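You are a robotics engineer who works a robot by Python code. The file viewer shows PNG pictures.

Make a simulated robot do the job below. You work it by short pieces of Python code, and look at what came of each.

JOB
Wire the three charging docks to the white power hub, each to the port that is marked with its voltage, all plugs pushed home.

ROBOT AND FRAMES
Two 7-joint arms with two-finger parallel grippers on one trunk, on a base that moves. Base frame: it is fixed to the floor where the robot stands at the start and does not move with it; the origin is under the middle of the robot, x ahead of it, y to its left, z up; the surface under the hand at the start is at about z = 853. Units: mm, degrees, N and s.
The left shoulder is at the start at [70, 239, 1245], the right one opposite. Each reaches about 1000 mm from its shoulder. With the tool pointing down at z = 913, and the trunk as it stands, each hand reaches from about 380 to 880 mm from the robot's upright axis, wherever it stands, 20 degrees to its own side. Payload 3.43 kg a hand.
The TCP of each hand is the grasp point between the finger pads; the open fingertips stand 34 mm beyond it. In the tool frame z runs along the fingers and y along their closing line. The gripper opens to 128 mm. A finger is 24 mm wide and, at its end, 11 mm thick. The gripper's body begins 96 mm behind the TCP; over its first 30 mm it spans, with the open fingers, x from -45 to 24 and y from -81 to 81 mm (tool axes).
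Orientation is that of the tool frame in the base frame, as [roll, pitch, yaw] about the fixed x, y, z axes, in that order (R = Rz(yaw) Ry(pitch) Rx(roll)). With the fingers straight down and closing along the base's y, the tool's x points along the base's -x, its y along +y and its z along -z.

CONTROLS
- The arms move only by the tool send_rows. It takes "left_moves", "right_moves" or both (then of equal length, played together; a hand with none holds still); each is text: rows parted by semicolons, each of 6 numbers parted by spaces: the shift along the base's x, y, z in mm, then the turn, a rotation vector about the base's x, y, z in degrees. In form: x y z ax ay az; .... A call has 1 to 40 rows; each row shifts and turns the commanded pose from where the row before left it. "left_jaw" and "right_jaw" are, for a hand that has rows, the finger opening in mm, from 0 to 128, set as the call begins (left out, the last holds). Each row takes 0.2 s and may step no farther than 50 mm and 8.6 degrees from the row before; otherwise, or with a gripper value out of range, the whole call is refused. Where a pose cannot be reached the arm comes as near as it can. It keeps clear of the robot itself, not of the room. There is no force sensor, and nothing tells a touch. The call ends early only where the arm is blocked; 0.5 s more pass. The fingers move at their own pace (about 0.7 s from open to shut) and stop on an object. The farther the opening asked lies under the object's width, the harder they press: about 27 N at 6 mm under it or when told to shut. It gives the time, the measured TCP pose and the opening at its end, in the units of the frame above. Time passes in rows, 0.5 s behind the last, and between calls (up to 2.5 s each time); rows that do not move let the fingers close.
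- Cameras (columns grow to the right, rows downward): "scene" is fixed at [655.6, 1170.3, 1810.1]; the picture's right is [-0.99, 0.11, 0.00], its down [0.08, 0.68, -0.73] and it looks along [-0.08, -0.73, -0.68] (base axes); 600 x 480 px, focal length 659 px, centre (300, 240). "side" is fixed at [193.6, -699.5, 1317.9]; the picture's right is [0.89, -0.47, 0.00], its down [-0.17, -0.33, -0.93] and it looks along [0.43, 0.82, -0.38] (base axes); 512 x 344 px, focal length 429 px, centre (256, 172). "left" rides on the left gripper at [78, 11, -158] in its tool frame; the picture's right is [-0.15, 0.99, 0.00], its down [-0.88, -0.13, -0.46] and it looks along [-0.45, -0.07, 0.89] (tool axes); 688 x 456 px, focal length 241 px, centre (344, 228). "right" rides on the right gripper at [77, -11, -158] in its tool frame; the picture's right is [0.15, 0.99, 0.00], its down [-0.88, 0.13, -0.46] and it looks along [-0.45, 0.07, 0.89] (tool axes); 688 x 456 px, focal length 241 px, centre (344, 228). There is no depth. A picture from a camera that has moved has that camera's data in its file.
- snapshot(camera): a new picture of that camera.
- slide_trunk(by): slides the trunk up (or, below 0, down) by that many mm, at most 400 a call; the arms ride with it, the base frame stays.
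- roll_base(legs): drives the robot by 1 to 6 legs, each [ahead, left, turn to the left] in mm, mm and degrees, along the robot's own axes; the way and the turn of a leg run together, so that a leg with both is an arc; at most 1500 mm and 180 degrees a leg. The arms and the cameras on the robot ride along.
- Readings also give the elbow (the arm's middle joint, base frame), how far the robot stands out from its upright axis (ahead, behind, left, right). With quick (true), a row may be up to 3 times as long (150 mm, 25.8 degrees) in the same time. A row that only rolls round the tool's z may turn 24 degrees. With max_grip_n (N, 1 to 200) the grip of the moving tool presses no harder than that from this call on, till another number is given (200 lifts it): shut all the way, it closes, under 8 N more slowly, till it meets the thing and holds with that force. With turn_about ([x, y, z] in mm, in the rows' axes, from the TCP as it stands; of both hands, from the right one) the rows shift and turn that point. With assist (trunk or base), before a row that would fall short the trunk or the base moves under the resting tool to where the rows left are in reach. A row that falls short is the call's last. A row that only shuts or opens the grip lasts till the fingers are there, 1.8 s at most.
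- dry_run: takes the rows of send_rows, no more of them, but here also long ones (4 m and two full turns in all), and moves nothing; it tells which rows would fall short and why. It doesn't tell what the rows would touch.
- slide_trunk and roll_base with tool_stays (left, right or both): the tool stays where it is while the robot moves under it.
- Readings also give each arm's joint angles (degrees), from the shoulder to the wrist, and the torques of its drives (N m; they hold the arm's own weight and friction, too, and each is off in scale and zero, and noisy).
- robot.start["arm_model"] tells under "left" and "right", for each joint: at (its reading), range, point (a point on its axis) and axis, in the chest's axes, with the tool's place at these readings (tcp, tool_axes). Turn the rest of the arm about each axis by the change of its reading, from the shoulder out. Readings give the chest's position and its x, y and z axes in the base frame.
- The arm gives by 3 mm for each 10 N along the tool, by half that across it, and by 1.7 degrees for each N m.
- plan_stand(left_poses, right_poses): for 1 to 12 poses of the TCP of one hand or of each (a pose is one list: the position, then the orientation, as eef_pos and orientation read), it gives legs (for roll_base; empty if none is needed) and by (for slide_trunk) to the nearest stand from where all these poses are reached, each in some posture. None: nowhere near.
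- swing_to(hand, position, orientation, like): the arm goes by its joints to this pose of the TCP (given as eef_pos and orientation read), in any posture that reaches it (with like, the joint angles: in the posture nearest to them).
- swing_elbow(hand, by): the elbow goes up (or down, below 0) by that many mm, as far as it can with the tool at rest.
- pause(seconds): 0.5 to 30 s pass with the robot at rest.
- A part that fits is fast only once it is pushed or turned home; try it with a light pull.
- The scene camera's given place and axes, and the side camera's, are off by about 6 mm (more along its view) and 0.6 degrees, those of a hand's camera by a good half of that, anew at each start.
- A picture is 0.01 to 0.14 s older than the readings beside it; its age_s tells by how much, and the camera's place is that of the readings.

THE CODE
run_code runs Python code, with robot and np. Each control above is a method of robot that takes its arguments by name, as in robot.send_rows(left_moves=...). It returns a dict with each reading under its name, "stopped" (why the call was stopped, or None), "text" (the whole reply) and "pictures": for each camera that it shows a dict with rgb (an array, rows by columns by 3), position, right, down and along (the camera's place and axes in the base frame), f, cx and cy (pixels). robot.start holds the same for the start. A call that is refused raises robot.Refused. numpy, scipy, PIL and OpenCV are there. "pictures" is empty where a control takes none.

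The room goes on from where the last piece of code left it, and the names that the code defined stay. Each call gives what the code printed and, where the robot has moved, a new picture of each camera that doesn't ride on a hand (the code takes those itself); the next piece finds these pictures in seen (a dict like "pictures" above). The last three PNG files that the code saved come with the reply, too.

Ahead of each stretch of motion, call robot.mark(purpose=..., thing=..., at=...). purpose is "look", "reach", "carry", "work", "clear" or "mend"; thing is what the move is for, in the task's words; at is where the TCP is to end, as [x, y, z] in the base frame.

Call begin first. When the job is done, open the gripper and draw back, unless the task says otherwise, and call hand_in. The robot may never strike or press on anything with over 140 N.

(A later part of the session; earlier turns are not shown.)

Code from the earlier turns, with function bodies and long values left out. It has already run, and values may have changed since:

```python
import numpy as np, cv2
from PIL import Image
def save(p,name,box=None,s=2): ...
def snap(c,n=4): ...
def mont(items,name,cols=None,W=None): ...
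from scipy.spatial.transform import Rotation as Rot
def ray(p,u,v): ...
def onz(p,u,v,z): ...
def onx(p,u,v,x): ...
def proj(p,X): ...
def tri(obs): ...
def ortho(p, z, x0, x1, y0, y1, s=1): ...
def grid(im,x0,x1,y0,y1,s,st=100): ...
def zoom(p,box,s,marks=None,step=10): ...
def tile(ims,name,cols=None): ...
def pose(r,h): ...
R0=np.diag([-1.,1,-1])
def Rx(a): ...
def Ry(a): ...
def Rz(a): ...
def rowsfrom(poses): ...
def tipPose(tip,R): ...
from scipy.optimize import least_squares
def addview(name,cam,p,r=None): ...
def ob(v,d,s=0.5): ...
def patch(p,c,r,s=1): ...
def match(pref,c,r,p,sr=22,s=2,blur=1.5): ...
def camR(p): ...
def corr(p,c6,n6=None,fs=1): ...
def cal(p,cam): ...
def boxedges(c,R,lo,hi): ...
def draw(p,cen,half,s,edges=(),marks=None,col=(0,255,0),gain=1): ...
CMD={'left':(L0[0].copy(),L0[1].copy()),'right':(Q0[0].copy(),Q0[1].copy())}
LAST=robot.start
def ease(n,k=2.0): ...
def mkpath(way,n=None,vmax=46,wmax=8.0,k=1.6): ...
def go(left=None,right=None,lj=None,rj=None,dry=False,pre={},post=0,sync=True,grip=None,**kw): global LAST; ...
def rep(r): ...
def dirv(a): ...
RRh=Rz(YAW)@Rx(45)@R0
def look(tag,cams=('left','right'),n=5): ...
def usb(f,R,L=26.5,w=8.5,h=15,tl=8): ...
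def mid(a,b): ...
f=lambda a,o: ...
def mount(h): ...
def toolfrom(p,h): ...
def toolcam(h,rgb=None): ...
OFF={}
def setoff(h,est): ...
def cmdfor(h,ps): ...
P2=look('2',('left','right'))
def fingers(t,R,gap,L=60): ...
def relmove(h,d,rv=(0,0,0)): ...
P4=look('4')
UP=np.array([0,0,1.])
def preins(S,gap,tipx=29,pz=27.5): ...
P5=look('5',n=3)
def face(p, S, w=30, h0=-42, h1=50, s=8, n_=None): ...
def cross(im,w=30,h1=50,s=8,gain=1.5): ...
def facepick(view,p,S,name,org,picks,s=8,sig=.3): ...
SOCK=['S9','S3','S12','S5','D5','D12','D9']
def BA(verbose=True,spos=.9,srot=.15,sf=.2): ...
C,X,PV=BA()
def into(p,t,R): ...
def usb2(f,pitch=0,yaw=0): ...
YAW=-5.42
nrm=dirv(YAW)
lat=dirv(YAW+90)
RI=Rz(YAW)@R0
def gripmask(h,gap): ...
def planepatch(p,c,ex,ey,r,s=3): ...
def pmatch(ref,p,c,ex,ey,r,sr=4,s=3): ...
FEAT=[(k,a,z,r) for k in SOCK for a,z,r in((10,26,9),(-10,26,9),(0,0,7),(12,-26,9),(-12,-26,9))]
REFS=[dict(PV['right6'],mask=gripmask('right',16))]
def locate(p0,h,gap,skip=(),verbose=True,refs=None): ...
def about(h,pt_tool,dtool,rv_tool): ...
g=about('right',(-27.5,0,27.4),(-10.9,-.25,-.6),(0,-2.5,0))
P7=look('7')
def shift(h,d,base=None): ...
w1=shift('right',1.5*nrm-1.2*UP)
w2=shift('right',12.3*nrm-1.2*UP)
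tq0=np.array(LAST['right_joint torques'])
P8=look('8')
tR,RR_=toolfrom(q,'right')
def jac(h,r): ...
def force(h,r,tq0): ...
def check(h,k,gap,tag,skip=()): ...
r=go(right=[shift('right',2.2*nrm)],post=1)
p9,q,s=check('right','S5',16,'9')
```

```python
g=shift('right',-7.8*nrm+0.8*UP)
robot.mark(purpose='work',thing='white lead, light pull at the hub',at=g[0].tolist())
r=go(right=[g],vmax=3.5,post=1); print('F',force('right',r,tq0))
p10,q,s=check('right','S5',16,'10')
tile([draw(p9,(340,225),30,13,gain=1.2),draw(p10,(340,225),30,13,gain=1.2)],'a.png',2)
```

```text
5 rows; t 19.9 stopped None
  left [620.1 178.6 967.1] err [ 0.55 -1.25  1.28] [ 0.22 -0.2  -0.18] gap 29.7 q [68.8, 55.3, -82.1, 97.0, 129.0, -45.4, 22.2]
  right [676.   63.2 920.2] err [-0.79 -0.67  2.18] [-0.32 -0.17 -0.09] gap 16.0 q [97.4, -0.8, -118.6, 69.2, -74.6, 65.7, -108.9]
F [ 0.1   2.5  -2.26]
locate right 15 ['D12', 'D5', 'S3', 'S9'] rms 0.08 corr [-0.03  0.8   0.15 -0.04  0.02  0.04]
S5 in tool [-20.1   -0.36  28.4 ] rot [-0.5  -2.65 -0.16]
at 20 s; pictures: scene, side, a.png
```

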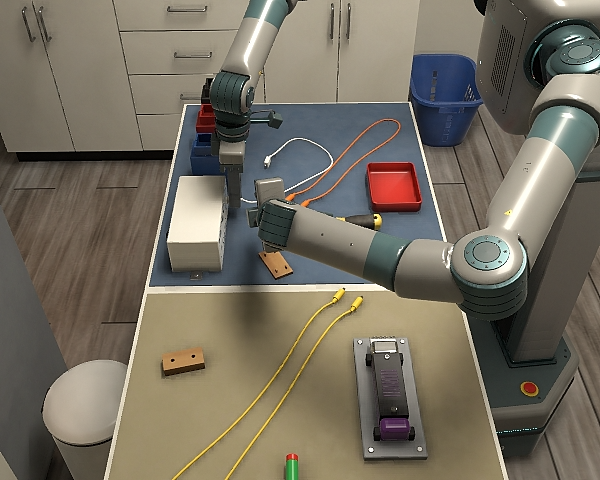

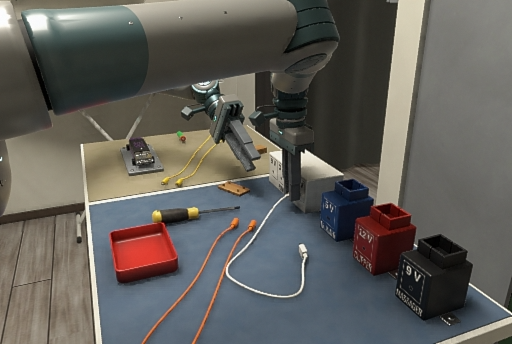

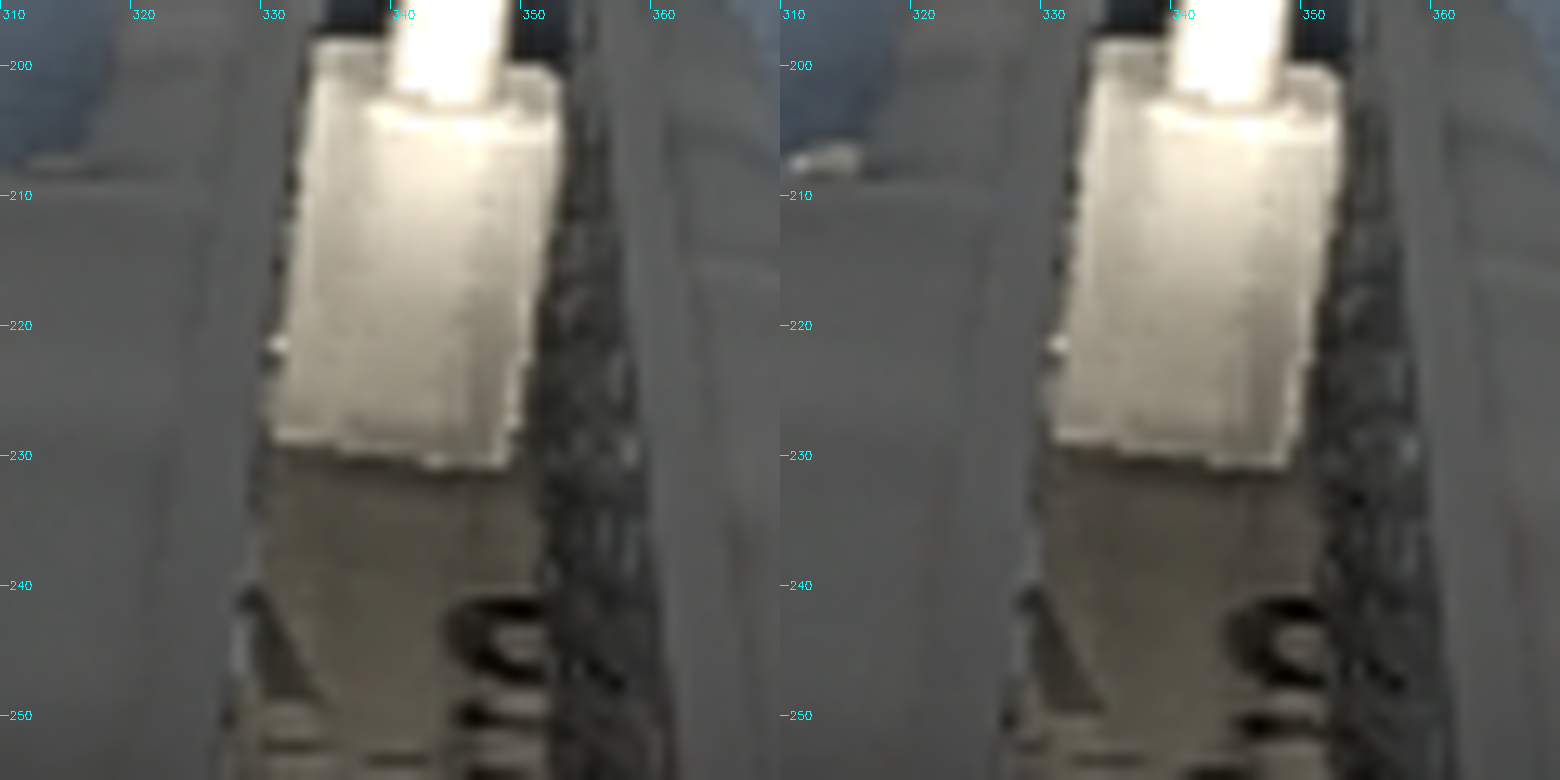

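```python
r=go(right=[shift('right',-1.6*nrm)],post=1); print('F',force('right',r,tq0), np.array(r['right_joint torques'])-tq0)
p11,q,s=check('right','S5',16,'11')
# where the other white plug lies now
qq=q
Image.fromarray(grid(ortho(qq,869,520,660,-200,100,5),520,660,-200,100,5,20)).save('a.png')
tile([zoom(p11,(80,70,200,150),10)],'b.png')
```

```text
2 rows; t 20.4 stopped None
  left [620.2 178.7 967. ] err [ 0.65 -1.15  1.18] [ 0.22 -0.2  -0.18] gap 29.7 q [68.8, 55.4, -82.1, 97.1, 129.0, -45.4, 22.2]
  right [676.   63.2 920.1] err [ 0.81 -0.82  2.08] [-0.31 -0.07 -0.09] gap 16.0 q [97.6, -0.7, -118.7, 69.6, -74.7, 65.5, -108.6]
F [-3.72  1.97 -0.27] [-1.74 -1.42  1.12  1.81  1.07 -0.12 -0.01]
locate right 15 ['D12', 'D5', 'S3', 'S9'] rms 0.08 corr [ 0.11 -0.01  0.13 -0.1  -0.03  0.02]
S5 in tool [-20.12  -0.34  28.42] rot [-0.47 -2.71 -0.14]
at 20 s; pictures: scene, side, a.png, b.png
```

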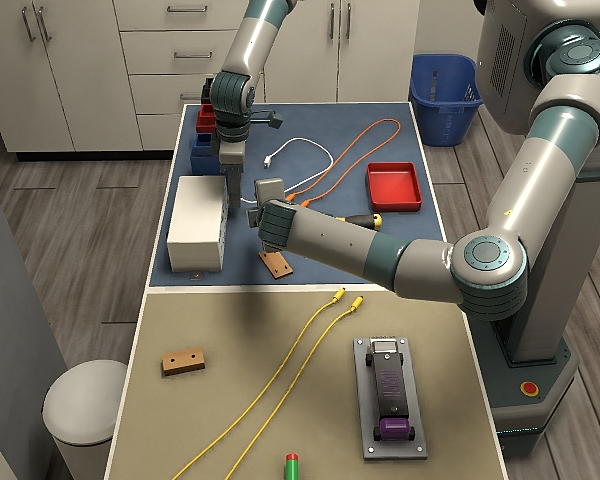

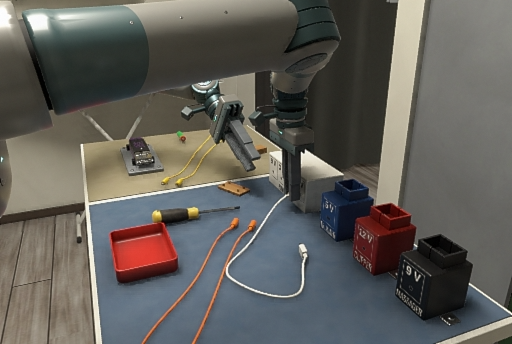

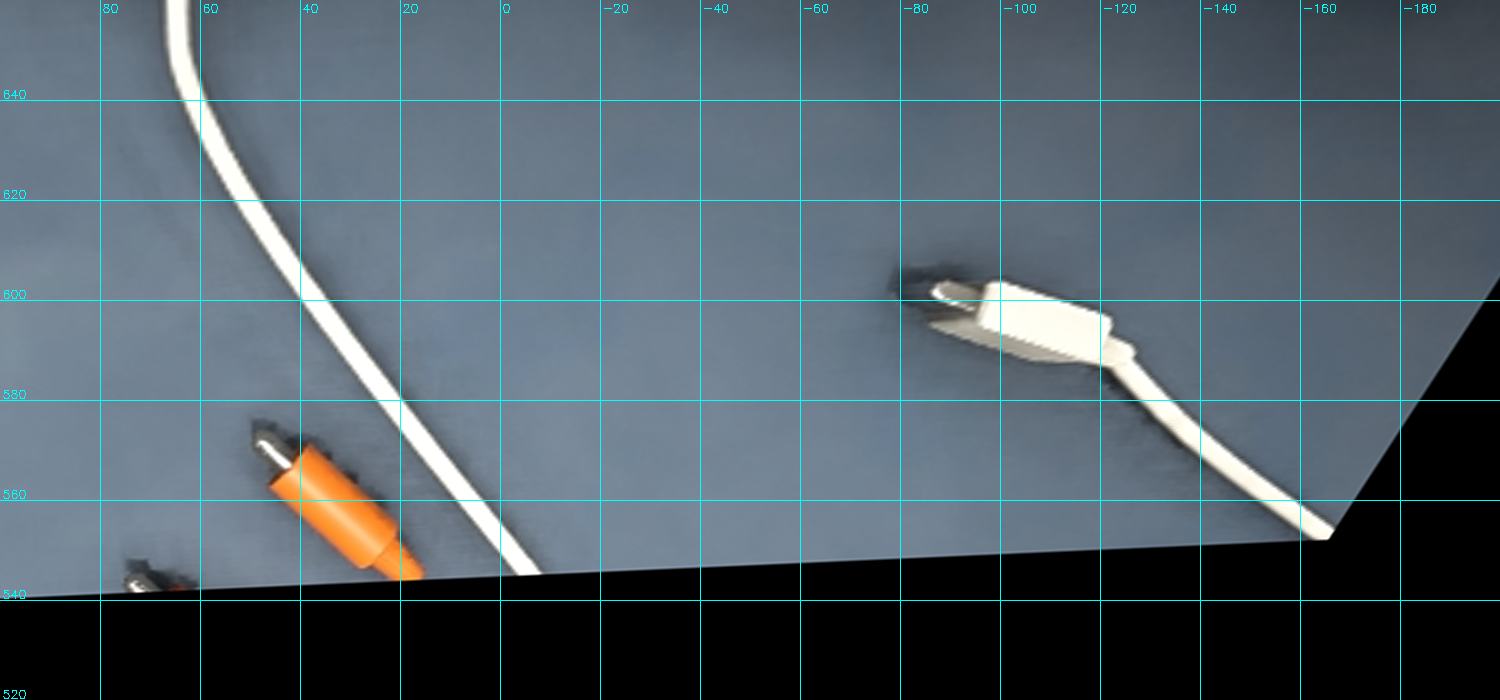

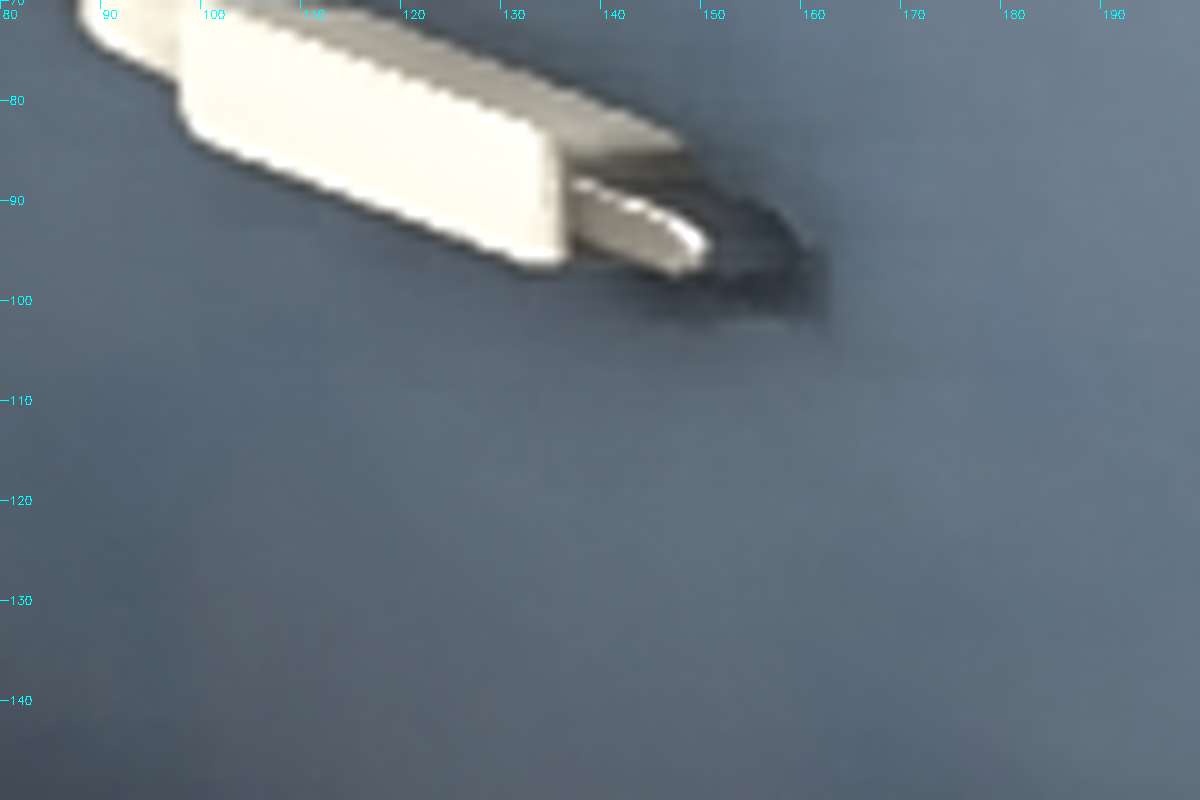

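```python
REFS.append(dict(q,mask=gripmask('right',16)))
fA=np.array([599.3,-96.8,853]); yA=74
OFF['left']=(np.array([-.8,-1.0,2.7]),Rx(.25))
gA=cmdfor('left',tipPose(fA+3.5*dirv(yA)+[0,0,3],Rz(yA)@R0))
hA=shift('left',[0,0,45],gA)
midL=tipPose([590,20,965],Rz(45)@Rx(-18)@R0)
stageR=tipPose([560,-250,1010],RRh)
upR=shift('right',[-6,0,45]); midR=(np.array([620,-60,1020.]),Rz(YAW)@Rx(18)@R0)
args=dict(left=[midL,hA,gA],right=[upR,midR,stageR],pre={'left':4})
r=go(dry=True,**args)
assert 'every row' in r['text']
robot.mark(purpose='clear',thing='white lead, plug in the hub',at=CMD['right'][0].tolist())
r=go(right=[],rj=34)
robot.mark(purpose='reach',thing='white lead, plug for the 5 V dock',at=gA[0].tolist())
r=go(post=1,**args)
P12=look('12')
pl=cal(P12['left'],'left'); pr=cal(P12['right'],'right')
E=usb(fA+[0,0,8],Rz(yA),25.8,9.5,16)
tile([draw(pl,(338,195),45,9,gain=1.3),draw(pr,fA+[0,0,8],34,12,gain=1.3),draw(P2['left'],(338,195),45,9,gain=1.3),draw(pr,X['S5'],34,12)],'a.png',2)
```

```text
18 rows: every row is in reach
1 rows; t 21.2 stopped None
  left [619.7 178.9 967.2] err [ 0.15 -0.95  1.38] [ 0.22 -0.2  -0.18] gap 29.7 q [68.8, 55.3, -82.2, 97.1, 129.0, -45.3, 22.2]
  right [672.1  62.8 918.5] err [-3.09 -1.22  0.48] [-0.42 -0.16 -0.1 ] gap 33.8 q [97.6, -0.7, -118.7, 70.0, -74.8, 65.5, -108.3]
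19 rows; t 26.1 stopped None
  left [601.1 -94.6 887.6] err [ 0.04 -2.16  0.3 ] [ 0.03 -0.04 -0.5 ] gap 29.7 q [88.6, 1.0, -107.6, 79.3, 91.8, -72.1, 151.8]
  right [ 554.4 -279.6 1037. ] err [-3.29 -5.67  2.96] [-0.01 -0.1  -0.08] gap 33.8 q [95.4, 68.8, -103.2, 108.1, -52.2, 53.4, -151.1]
left cam-implied tcp [601.46 -95.23 888.42] minus cmd [ 0.4  -2.79  1.12] [-0.05  0.   -0.24]
right cam-implied tcp [ 553.38 -278.92 1036.48] minus cmd [-4.31 -4.99  2.44] [ 0.04 -0.1  -0.08]
at 26 s; pictures: scene, side, a.png
```

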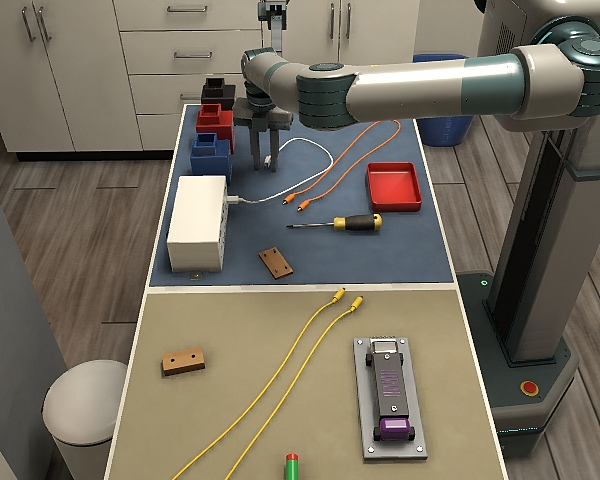

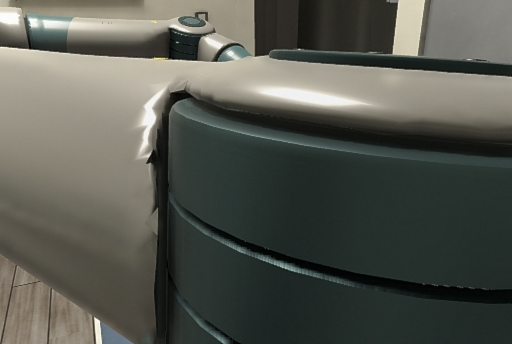

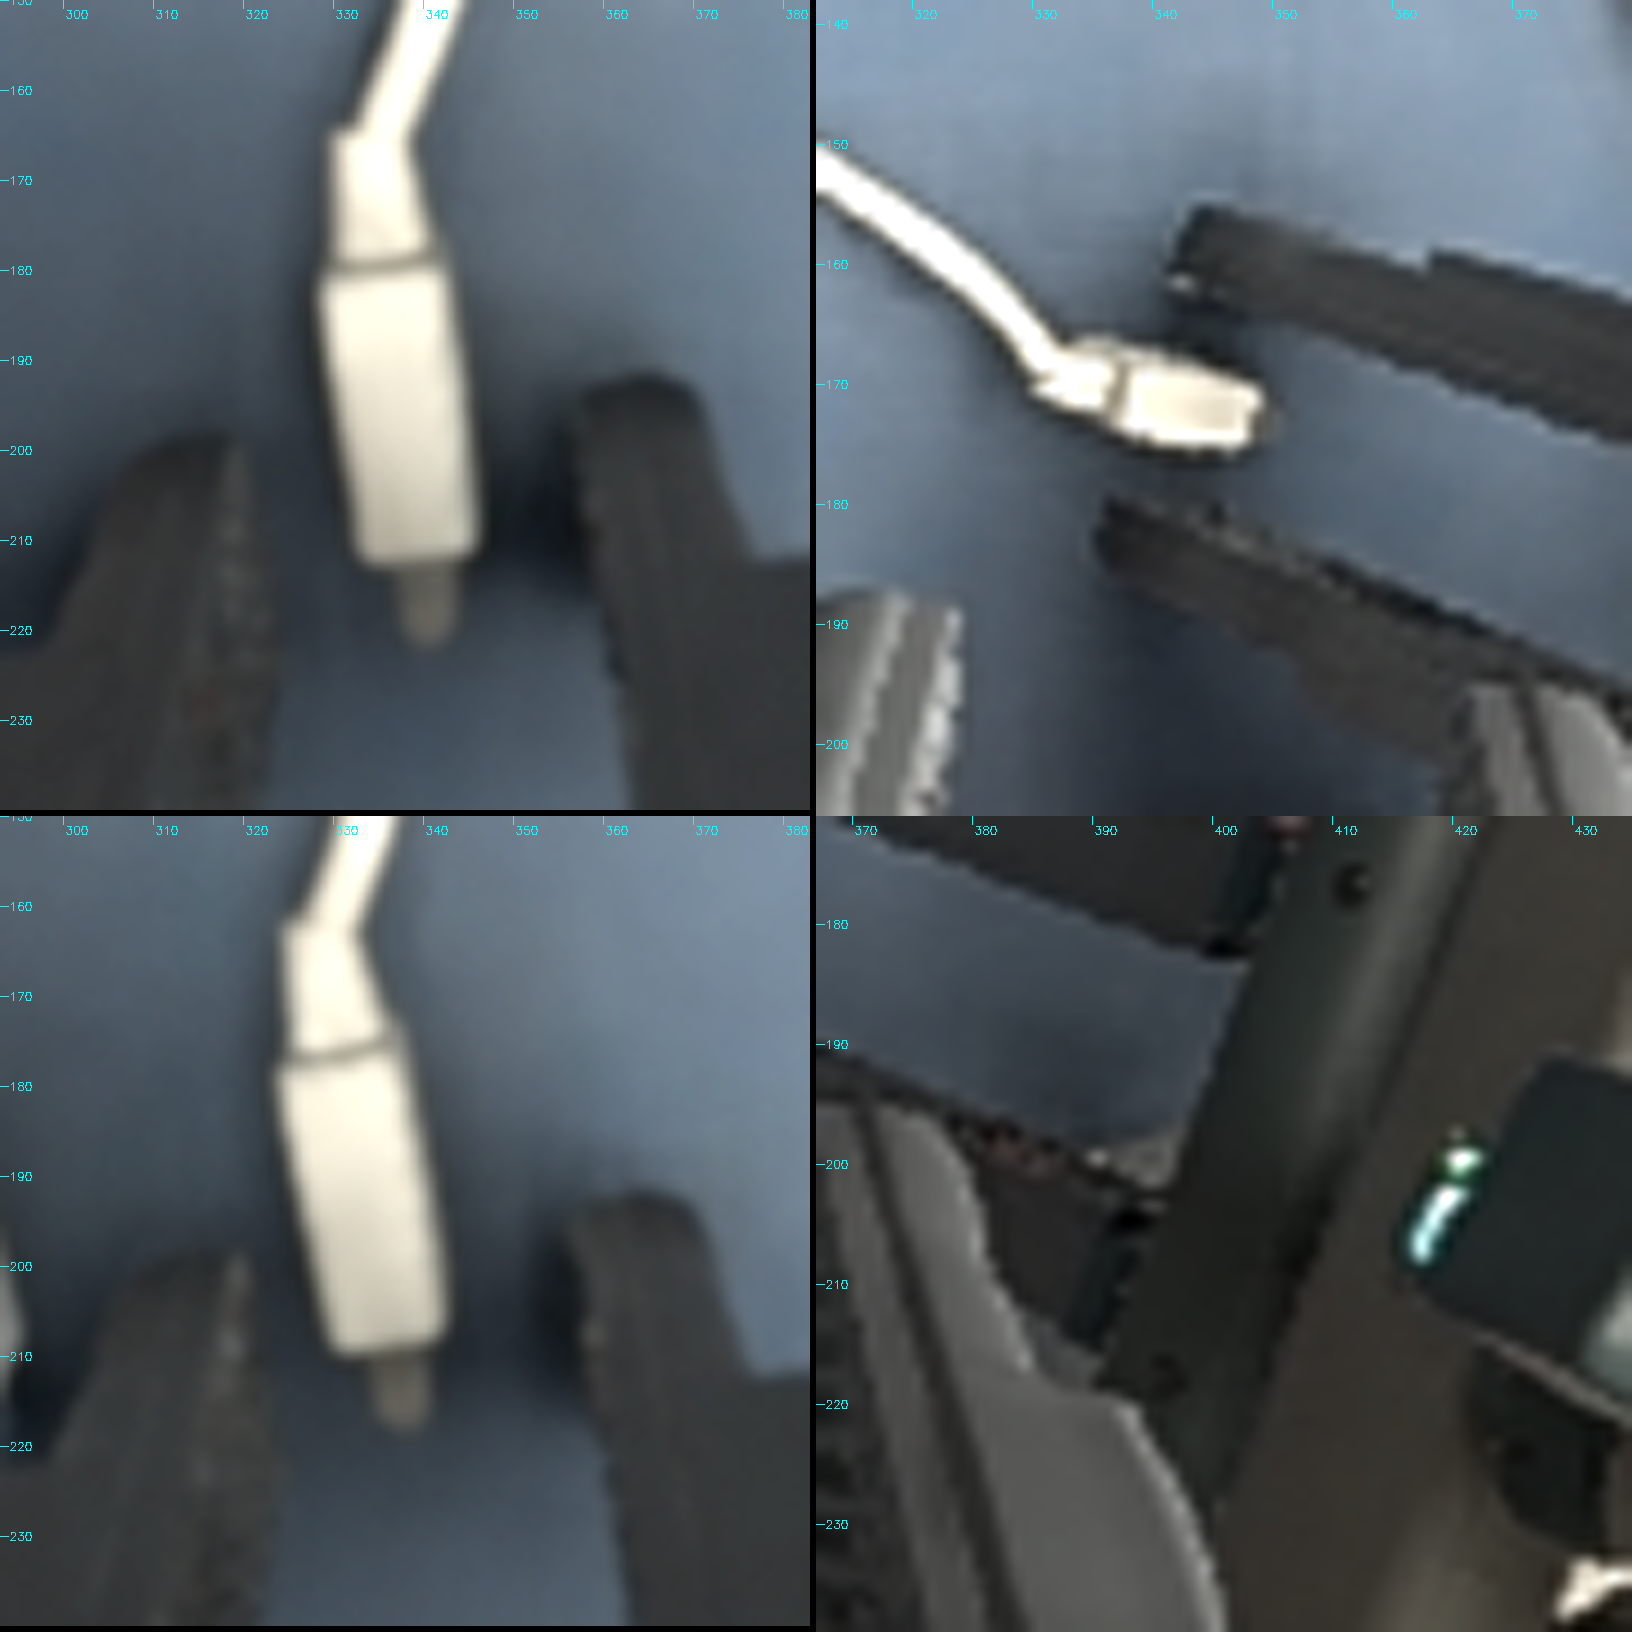

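```python
r=go(left=[],lj=0)
assert 8<r['left_finger_gap']<11
RRh=Rz(YAW)@Rx(45)@R0; RLh=Rz(YAW)@Rx(-45)@R0
Hf=np.array([598,-85,945.]); plugL=np.array([2.8,0,27.])
OFF['left']=(np.array([-.8,-1.0,1.8]),Rx(.2)); OFF['right']=(np.array([-3.,-2,1.]),np.eye(3))
hoL=cmdfor('left',(Hf-RLh@plugL,RLh)); plugR=np.array([-23.5,0,27.5])
preR=cmdfor('right',(Hf-RRh@plugR-32*RRh[:,2],RRh))
upL=(CMD['left'][0]+[0,3,35],Rz(-7)@CMD['left'][1])
args=dict(left=[upL,hoL],right=[preR],pre={'right':7})
assert 'every row' in go(dry=True,**args)['text']
robot.mark(purpose='carry',thing='white lead, plug for the 5 V dock',at=hoL[0].tolist())
r=go(post=1,**args)
P13=look('13')
pl=cal(P13['left'],'left'); pr=cal(P13['right'],'right')
tL,RL_=toolfrom(pl,'left'); tR,RR_=toolfrom(pr,'right'); cc=tL+RL_@plugL
print('plug front in right tool',RR_.T@(cc-tR))
tl_,Rl_=pose(LAST,'left'); tr_,Rr_=pose(LAST,'right'); print('by readings',Rr_.T@(tl_+Rl_@plugL-tr_))
E=usb(cc,RL_@R0.T,25.8,10,16)
tile([draw(pl,(315,195),40,10,gain=1.1),draw(pr,(345,205),40,10,gain=1.1),draw(pl,(315,195),40,10,E+fingers(tR,RR_,35.3)),draw(pr,(345,205),40,10,E+fingers(tL,RL_,10.5))],'a.png',2)
```

```text
1 rows; t 26.7 stopped None
  left [601.4 -94.4 887.5] err [ 0.34 -1.96  0.2 ] [ 0.15  0.03 -0.5 ] gap 9.3 q [88.6, 1.0, -107.6, 79.2, 91.8, -72.1, 151.7]
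  right [ 554.4 -279.5 1037. ] err [-3.29 -5.57  2.96] [-0.01 -0.1   0.02] gap 33.8 q [95.4, 68.8, -103.2, 108.1, -52.3, 53.4, -151.1]
14 rows: every row is in reach
15 rows; t 30.9 stopped None
  left [602.6 -66.7 963.7] err [-0.79 -1.44  1.41] [-0.08  0.23  0.02] gap 9.2 q [76.4, 26.3, -87.2, 94.2, 103.4, -48.8, 52.1]
  right [ 570.6 -124.8  990.1] err [-3.03 -2.13  4.03] [-0.01 -0.1  -0.08] gap 33.8 q [93.0, 51.6, -107.9, 111.8, -65.3, 35.9, -131.7]
left cam-implied tcp [604.94 -66.67 963.89] minus cmd [ 1.55 -1.41  1.6 ] [-0.07  0.22  0.12]
right cam-implied tcp [ 568.54 -125.2   990.73] minus cmd [-5.1  -2.54  4.66] [ 0.09 -0.07 -0.04]
plug front in right tool [-27.82  -2.45  62.5 ]
by readings [-23.37  -2.63  61.61]
at 31 s; pictures: scene, side, a.png
```

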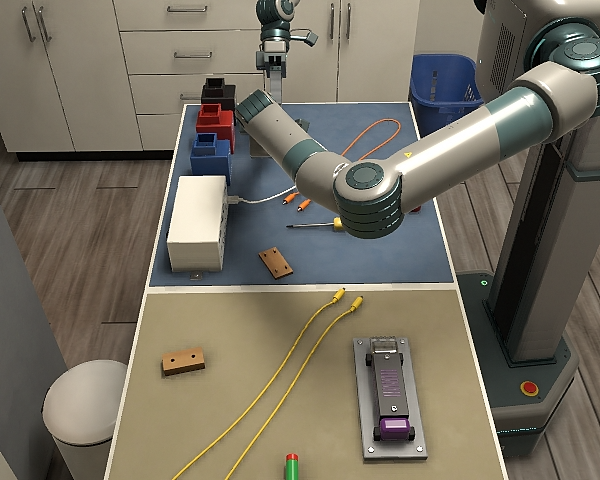

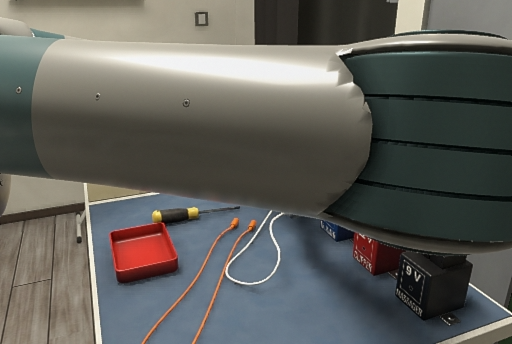

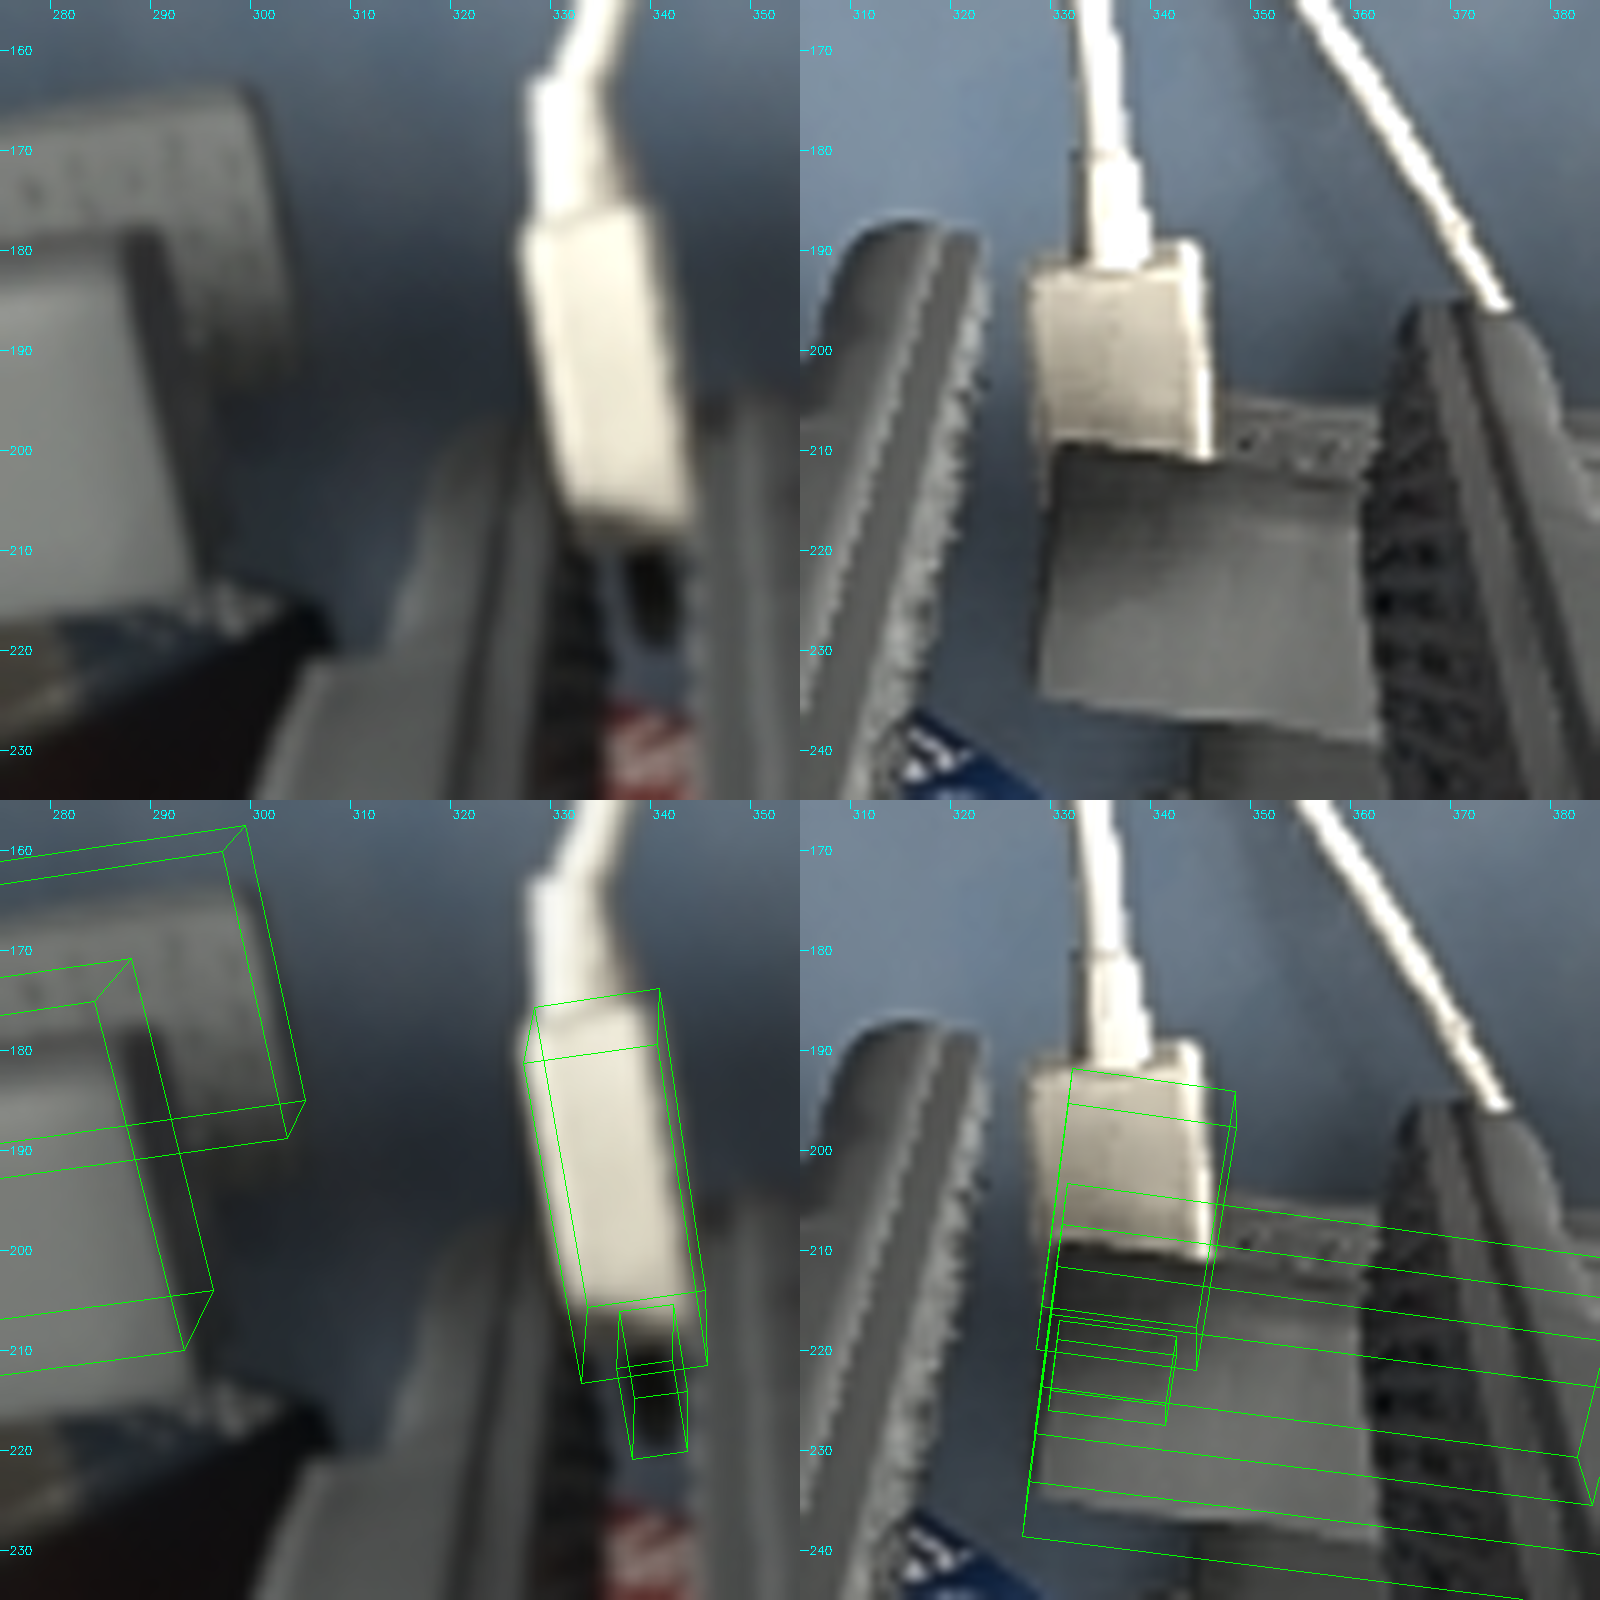

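```python
tc=toolcam('right',P13['right']['rgb']); zc=61.8
pts={nm:onz(tc,*uv,zc-5) for nm,uv in dict(rearL=(327.8,193),rearR=(343.7,191.3),fingL=(329.3,209.2),fingR=(344.7,210.6),f2=(360,212.7)).items()}
for k in pts: print(k,pts[k])
print('relief',onz(tc,335.7,180.5,zc-2.5))
l13=into(toolcam('left',P13['left']['rgb']),Rl_.T@(tr_-tl_),Rl_.T@Rr_)
tile([draw(l13,(315,195),40,10,fingers(np.zeros(3),np.eye(3),35.3))],'a.png')
```

```text
rearL [ -0.14 -14.34  56.8 ]
rearR [ 3.67  0.06 56.8 ]
fingL [-16.15 -11.04  56.8 ]
fingR [-15.41   3.83  56.8 ]
f2 [-15.41  18.8   56.8 ]
relief [12.  -8.6 59.3]
at 31 s; pictures: a.png
```

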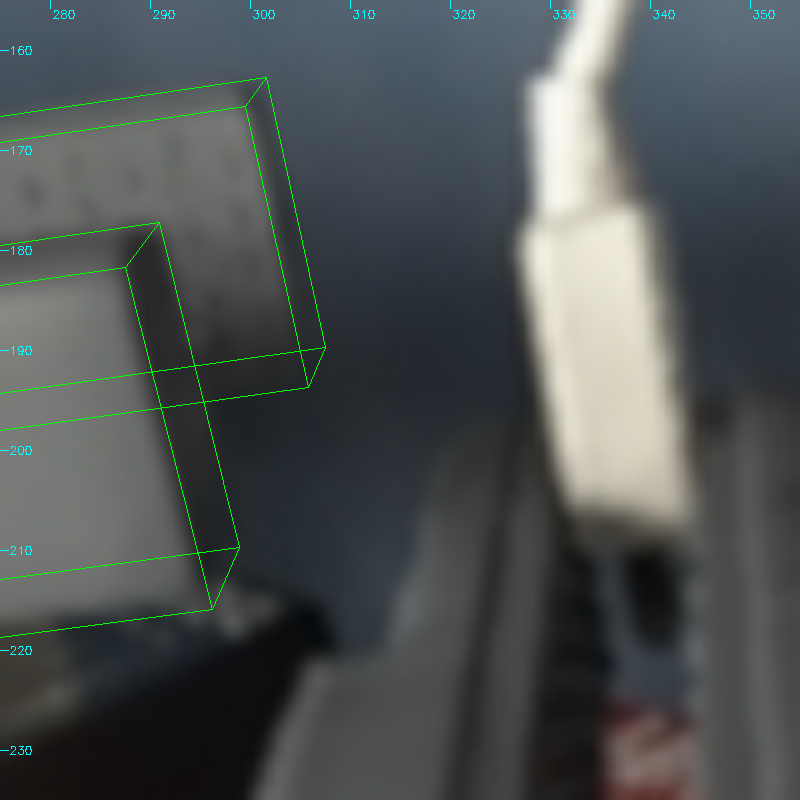

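```python
g=relmove('right',(-1.0,-6.6,35.6),(0,0,-10.5)); gm=relmove('right',(-.6,-6.0,18),(0,0,-9))
robot.mark(purpose='reach',thing='white lead, plug for the 5 V dock (taken over to turn it flat)',at=g[0].tolist())
r=go(right=[gm,g],vmax=16,post=1)
P14=look('14')
tile([draw(P14['left'],(335,195),40,10,gain=1.2),draw(P14['right'],(342,210),40,10,gain=1.2),draw(P4['left'],(335,195),40,10,gain=1.2),draw(P4['right'],(342,210),40,10,gain=1.2)],'a.png',2)
```

```text
5 rows; t 32.1 stopped None
  left [602.4 -66.8 964. ] err [-0.99 -1.54  1.71] [-0.08  0.23  0.02] gap 9.2 q [76.4, 26.3, -87.2, 94.3, 103.3, -48.8, 52.2]
  right [ 576.4 -105.   958. ] err [-0.16 -2.65  1.77] [-0.03  0.3  -0.05] gap 33.8 q [88.4, 48.5, -106.7, 109.6, -68.7, 34.2, -140.8]
left cam-implied tcp [604.73 -66.81 964.12] minus cmd [ 1.34 -1.55  1.83] [-0.07  0.2   0.11]
right cam-implied tcp [ 574.27 -104.01  958.96] minus cmd [-2.29 -1.66  2.72] [ 0.19  0.2  -0.05]
at 32 s; pictures: scene, side, a.png
```

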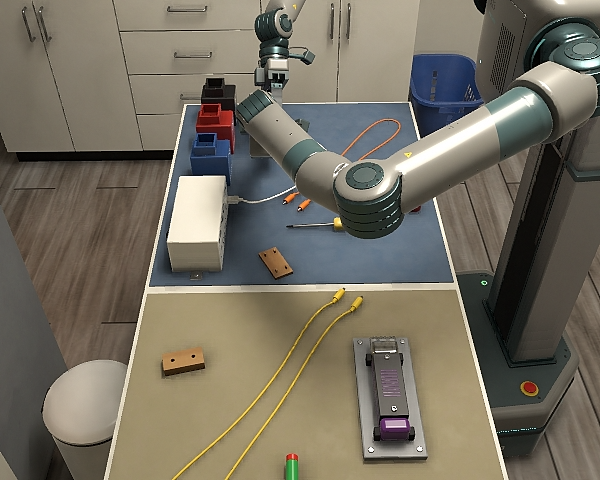

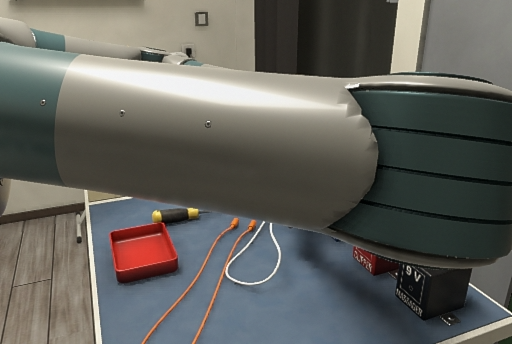

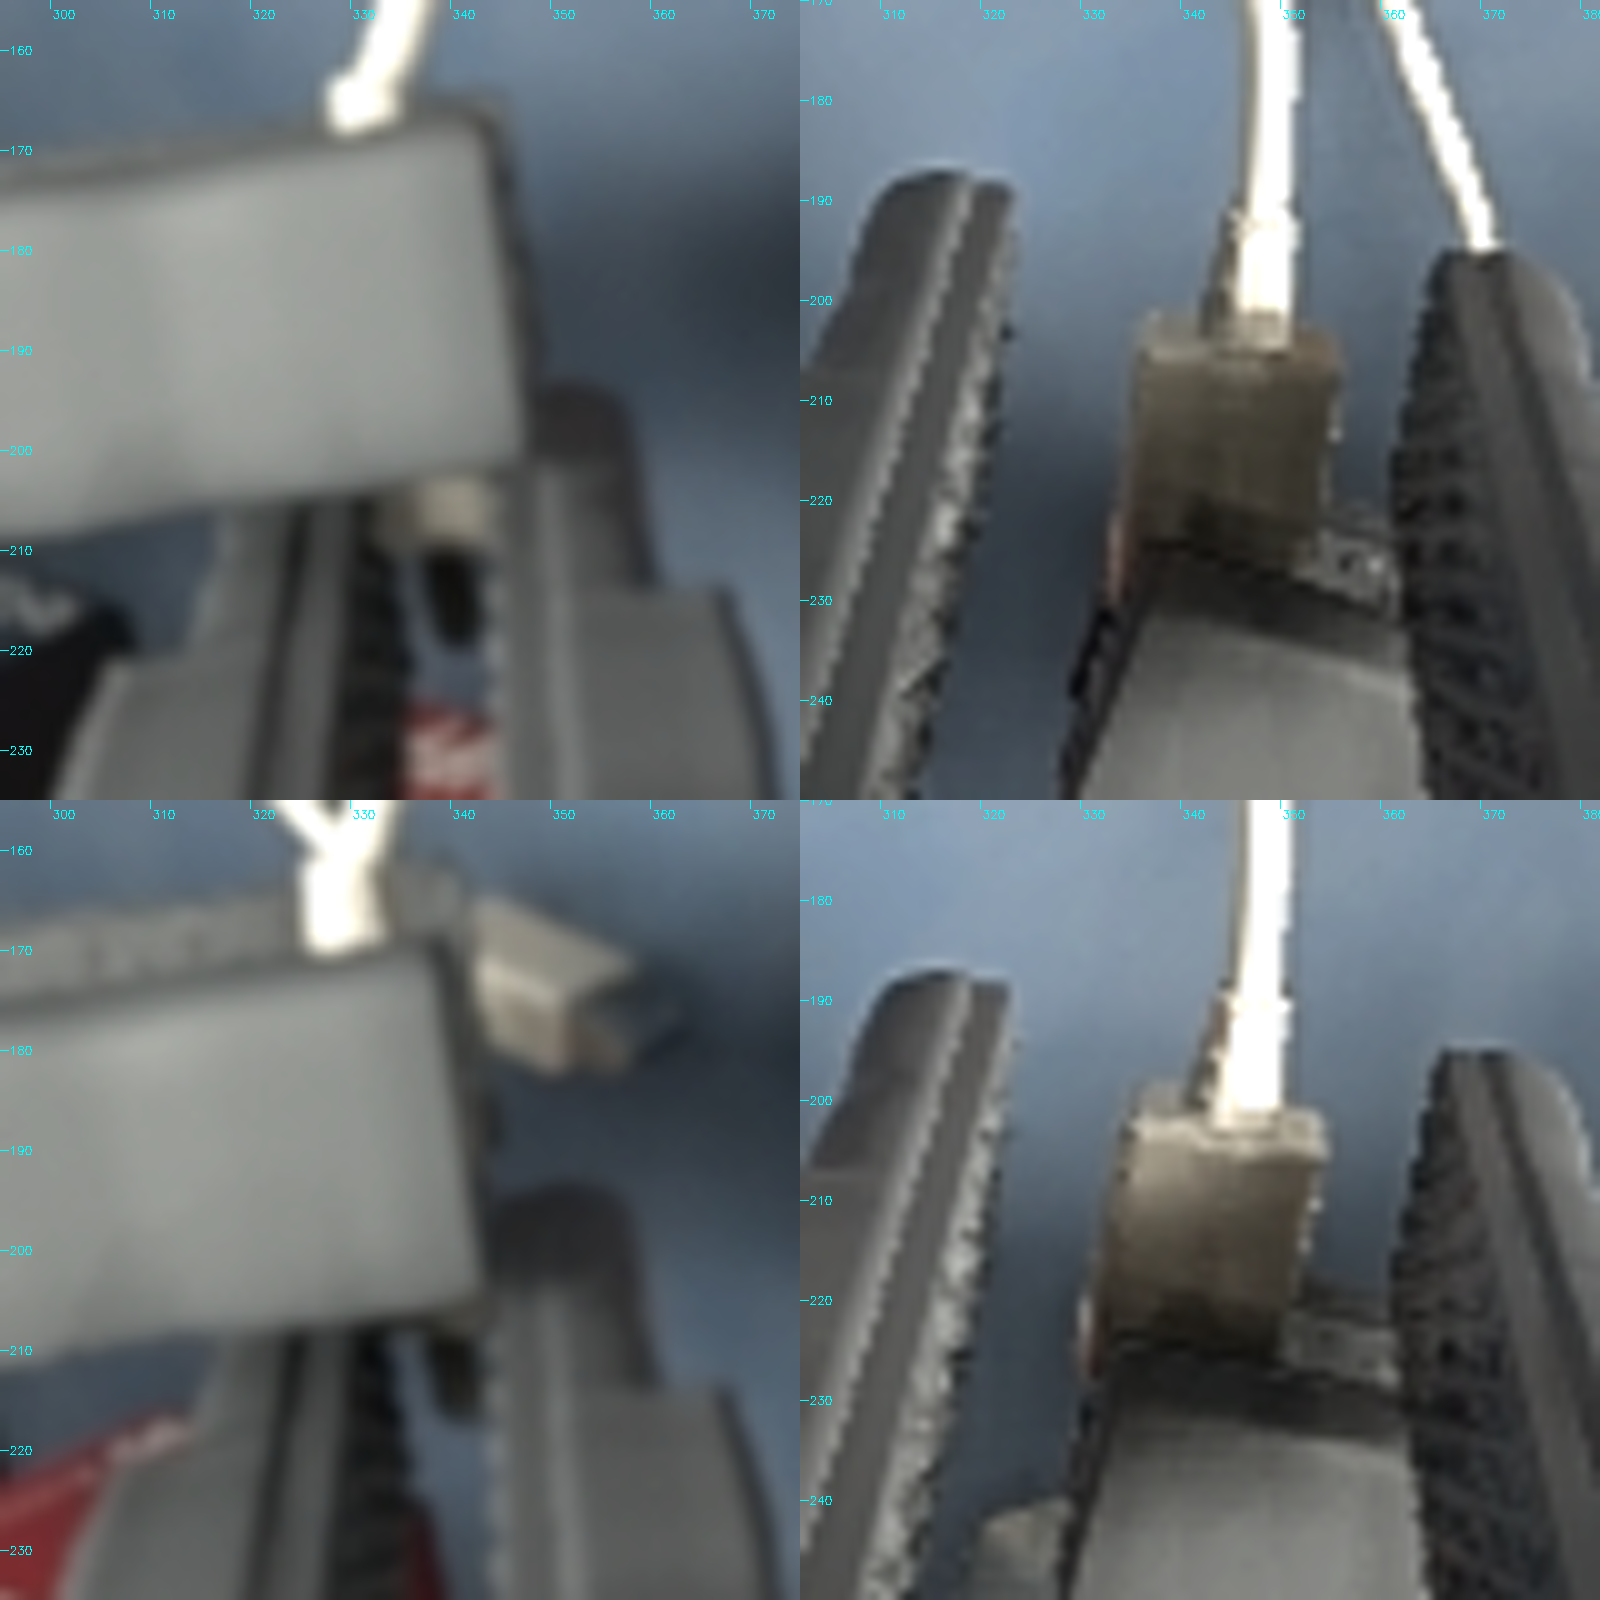

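```python
r=go(right=[],rj=0)
assert 15<r['right_finger_gap']<17.5
robot.mark(purpose='clear',thing='white lead, plug for the 5 V dock',at=CMD['left'][0].tolist())
r=go(left=[],lj=32)
P15=look('15',n=4)
tile([draw(P15['left'],(335,192),36,11,gain=1.2),draw(P15['right'],(342,215),36,11,gain=1.4),draw(P5['left'],(335,192),36,11,gain=1.2),draw(P5['right'],(342,215),36,11,gain=1.4)],'a.png',2)
```

```text
1 rows; t 32.6 stopped None
  left [602.4 -66.4 962.4] err [-0.99 -1.14  0.11] [-0.09  0.13  0.02] gap 9.2 q [76.4, 26.3, -87.2, 94.3, 103.2, -48.6, 52.2]
  right [ 575.3 -103.1  959. ] err [-1.26 -0.75  2.77] [ 0.09 -0.19  0.16] gap 15.9 q [88.5, 48.5, -106.7, 109.8, -69.2, 33.8, -140.7]
1 rows; t 33.4 stopped None
  left [602.8 -66.2 964.2] err [-0.59 -0.94  1.91] [-0.09  0.13  0.02] gap 31.7 q [76.5, 26.3, -87.2, 94.3, 103.3, -48.7, 52.2]
  right [ 576.5 -104.9  958.2] err [-0.06 -2.55  1.97] [-0.01 -0.1  -0.15] gap 16.1 q [88.5, 48.6, -106.8, 109.8, -69.3, 33.8, -140.5]
left cam-implied tcp [605.29 -66.89 964.35] minus cmd [ 1.9  -1.63  2.06] [-0.06  0.15  0.18]
right cam-implied tcp [ 573.85 -105.48  958.31] minus cmd [-2.72 -3.13  2.07] [ 0.03 -0.33 -0.05]
at 33 s; pictures: scene, side, a.png
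```

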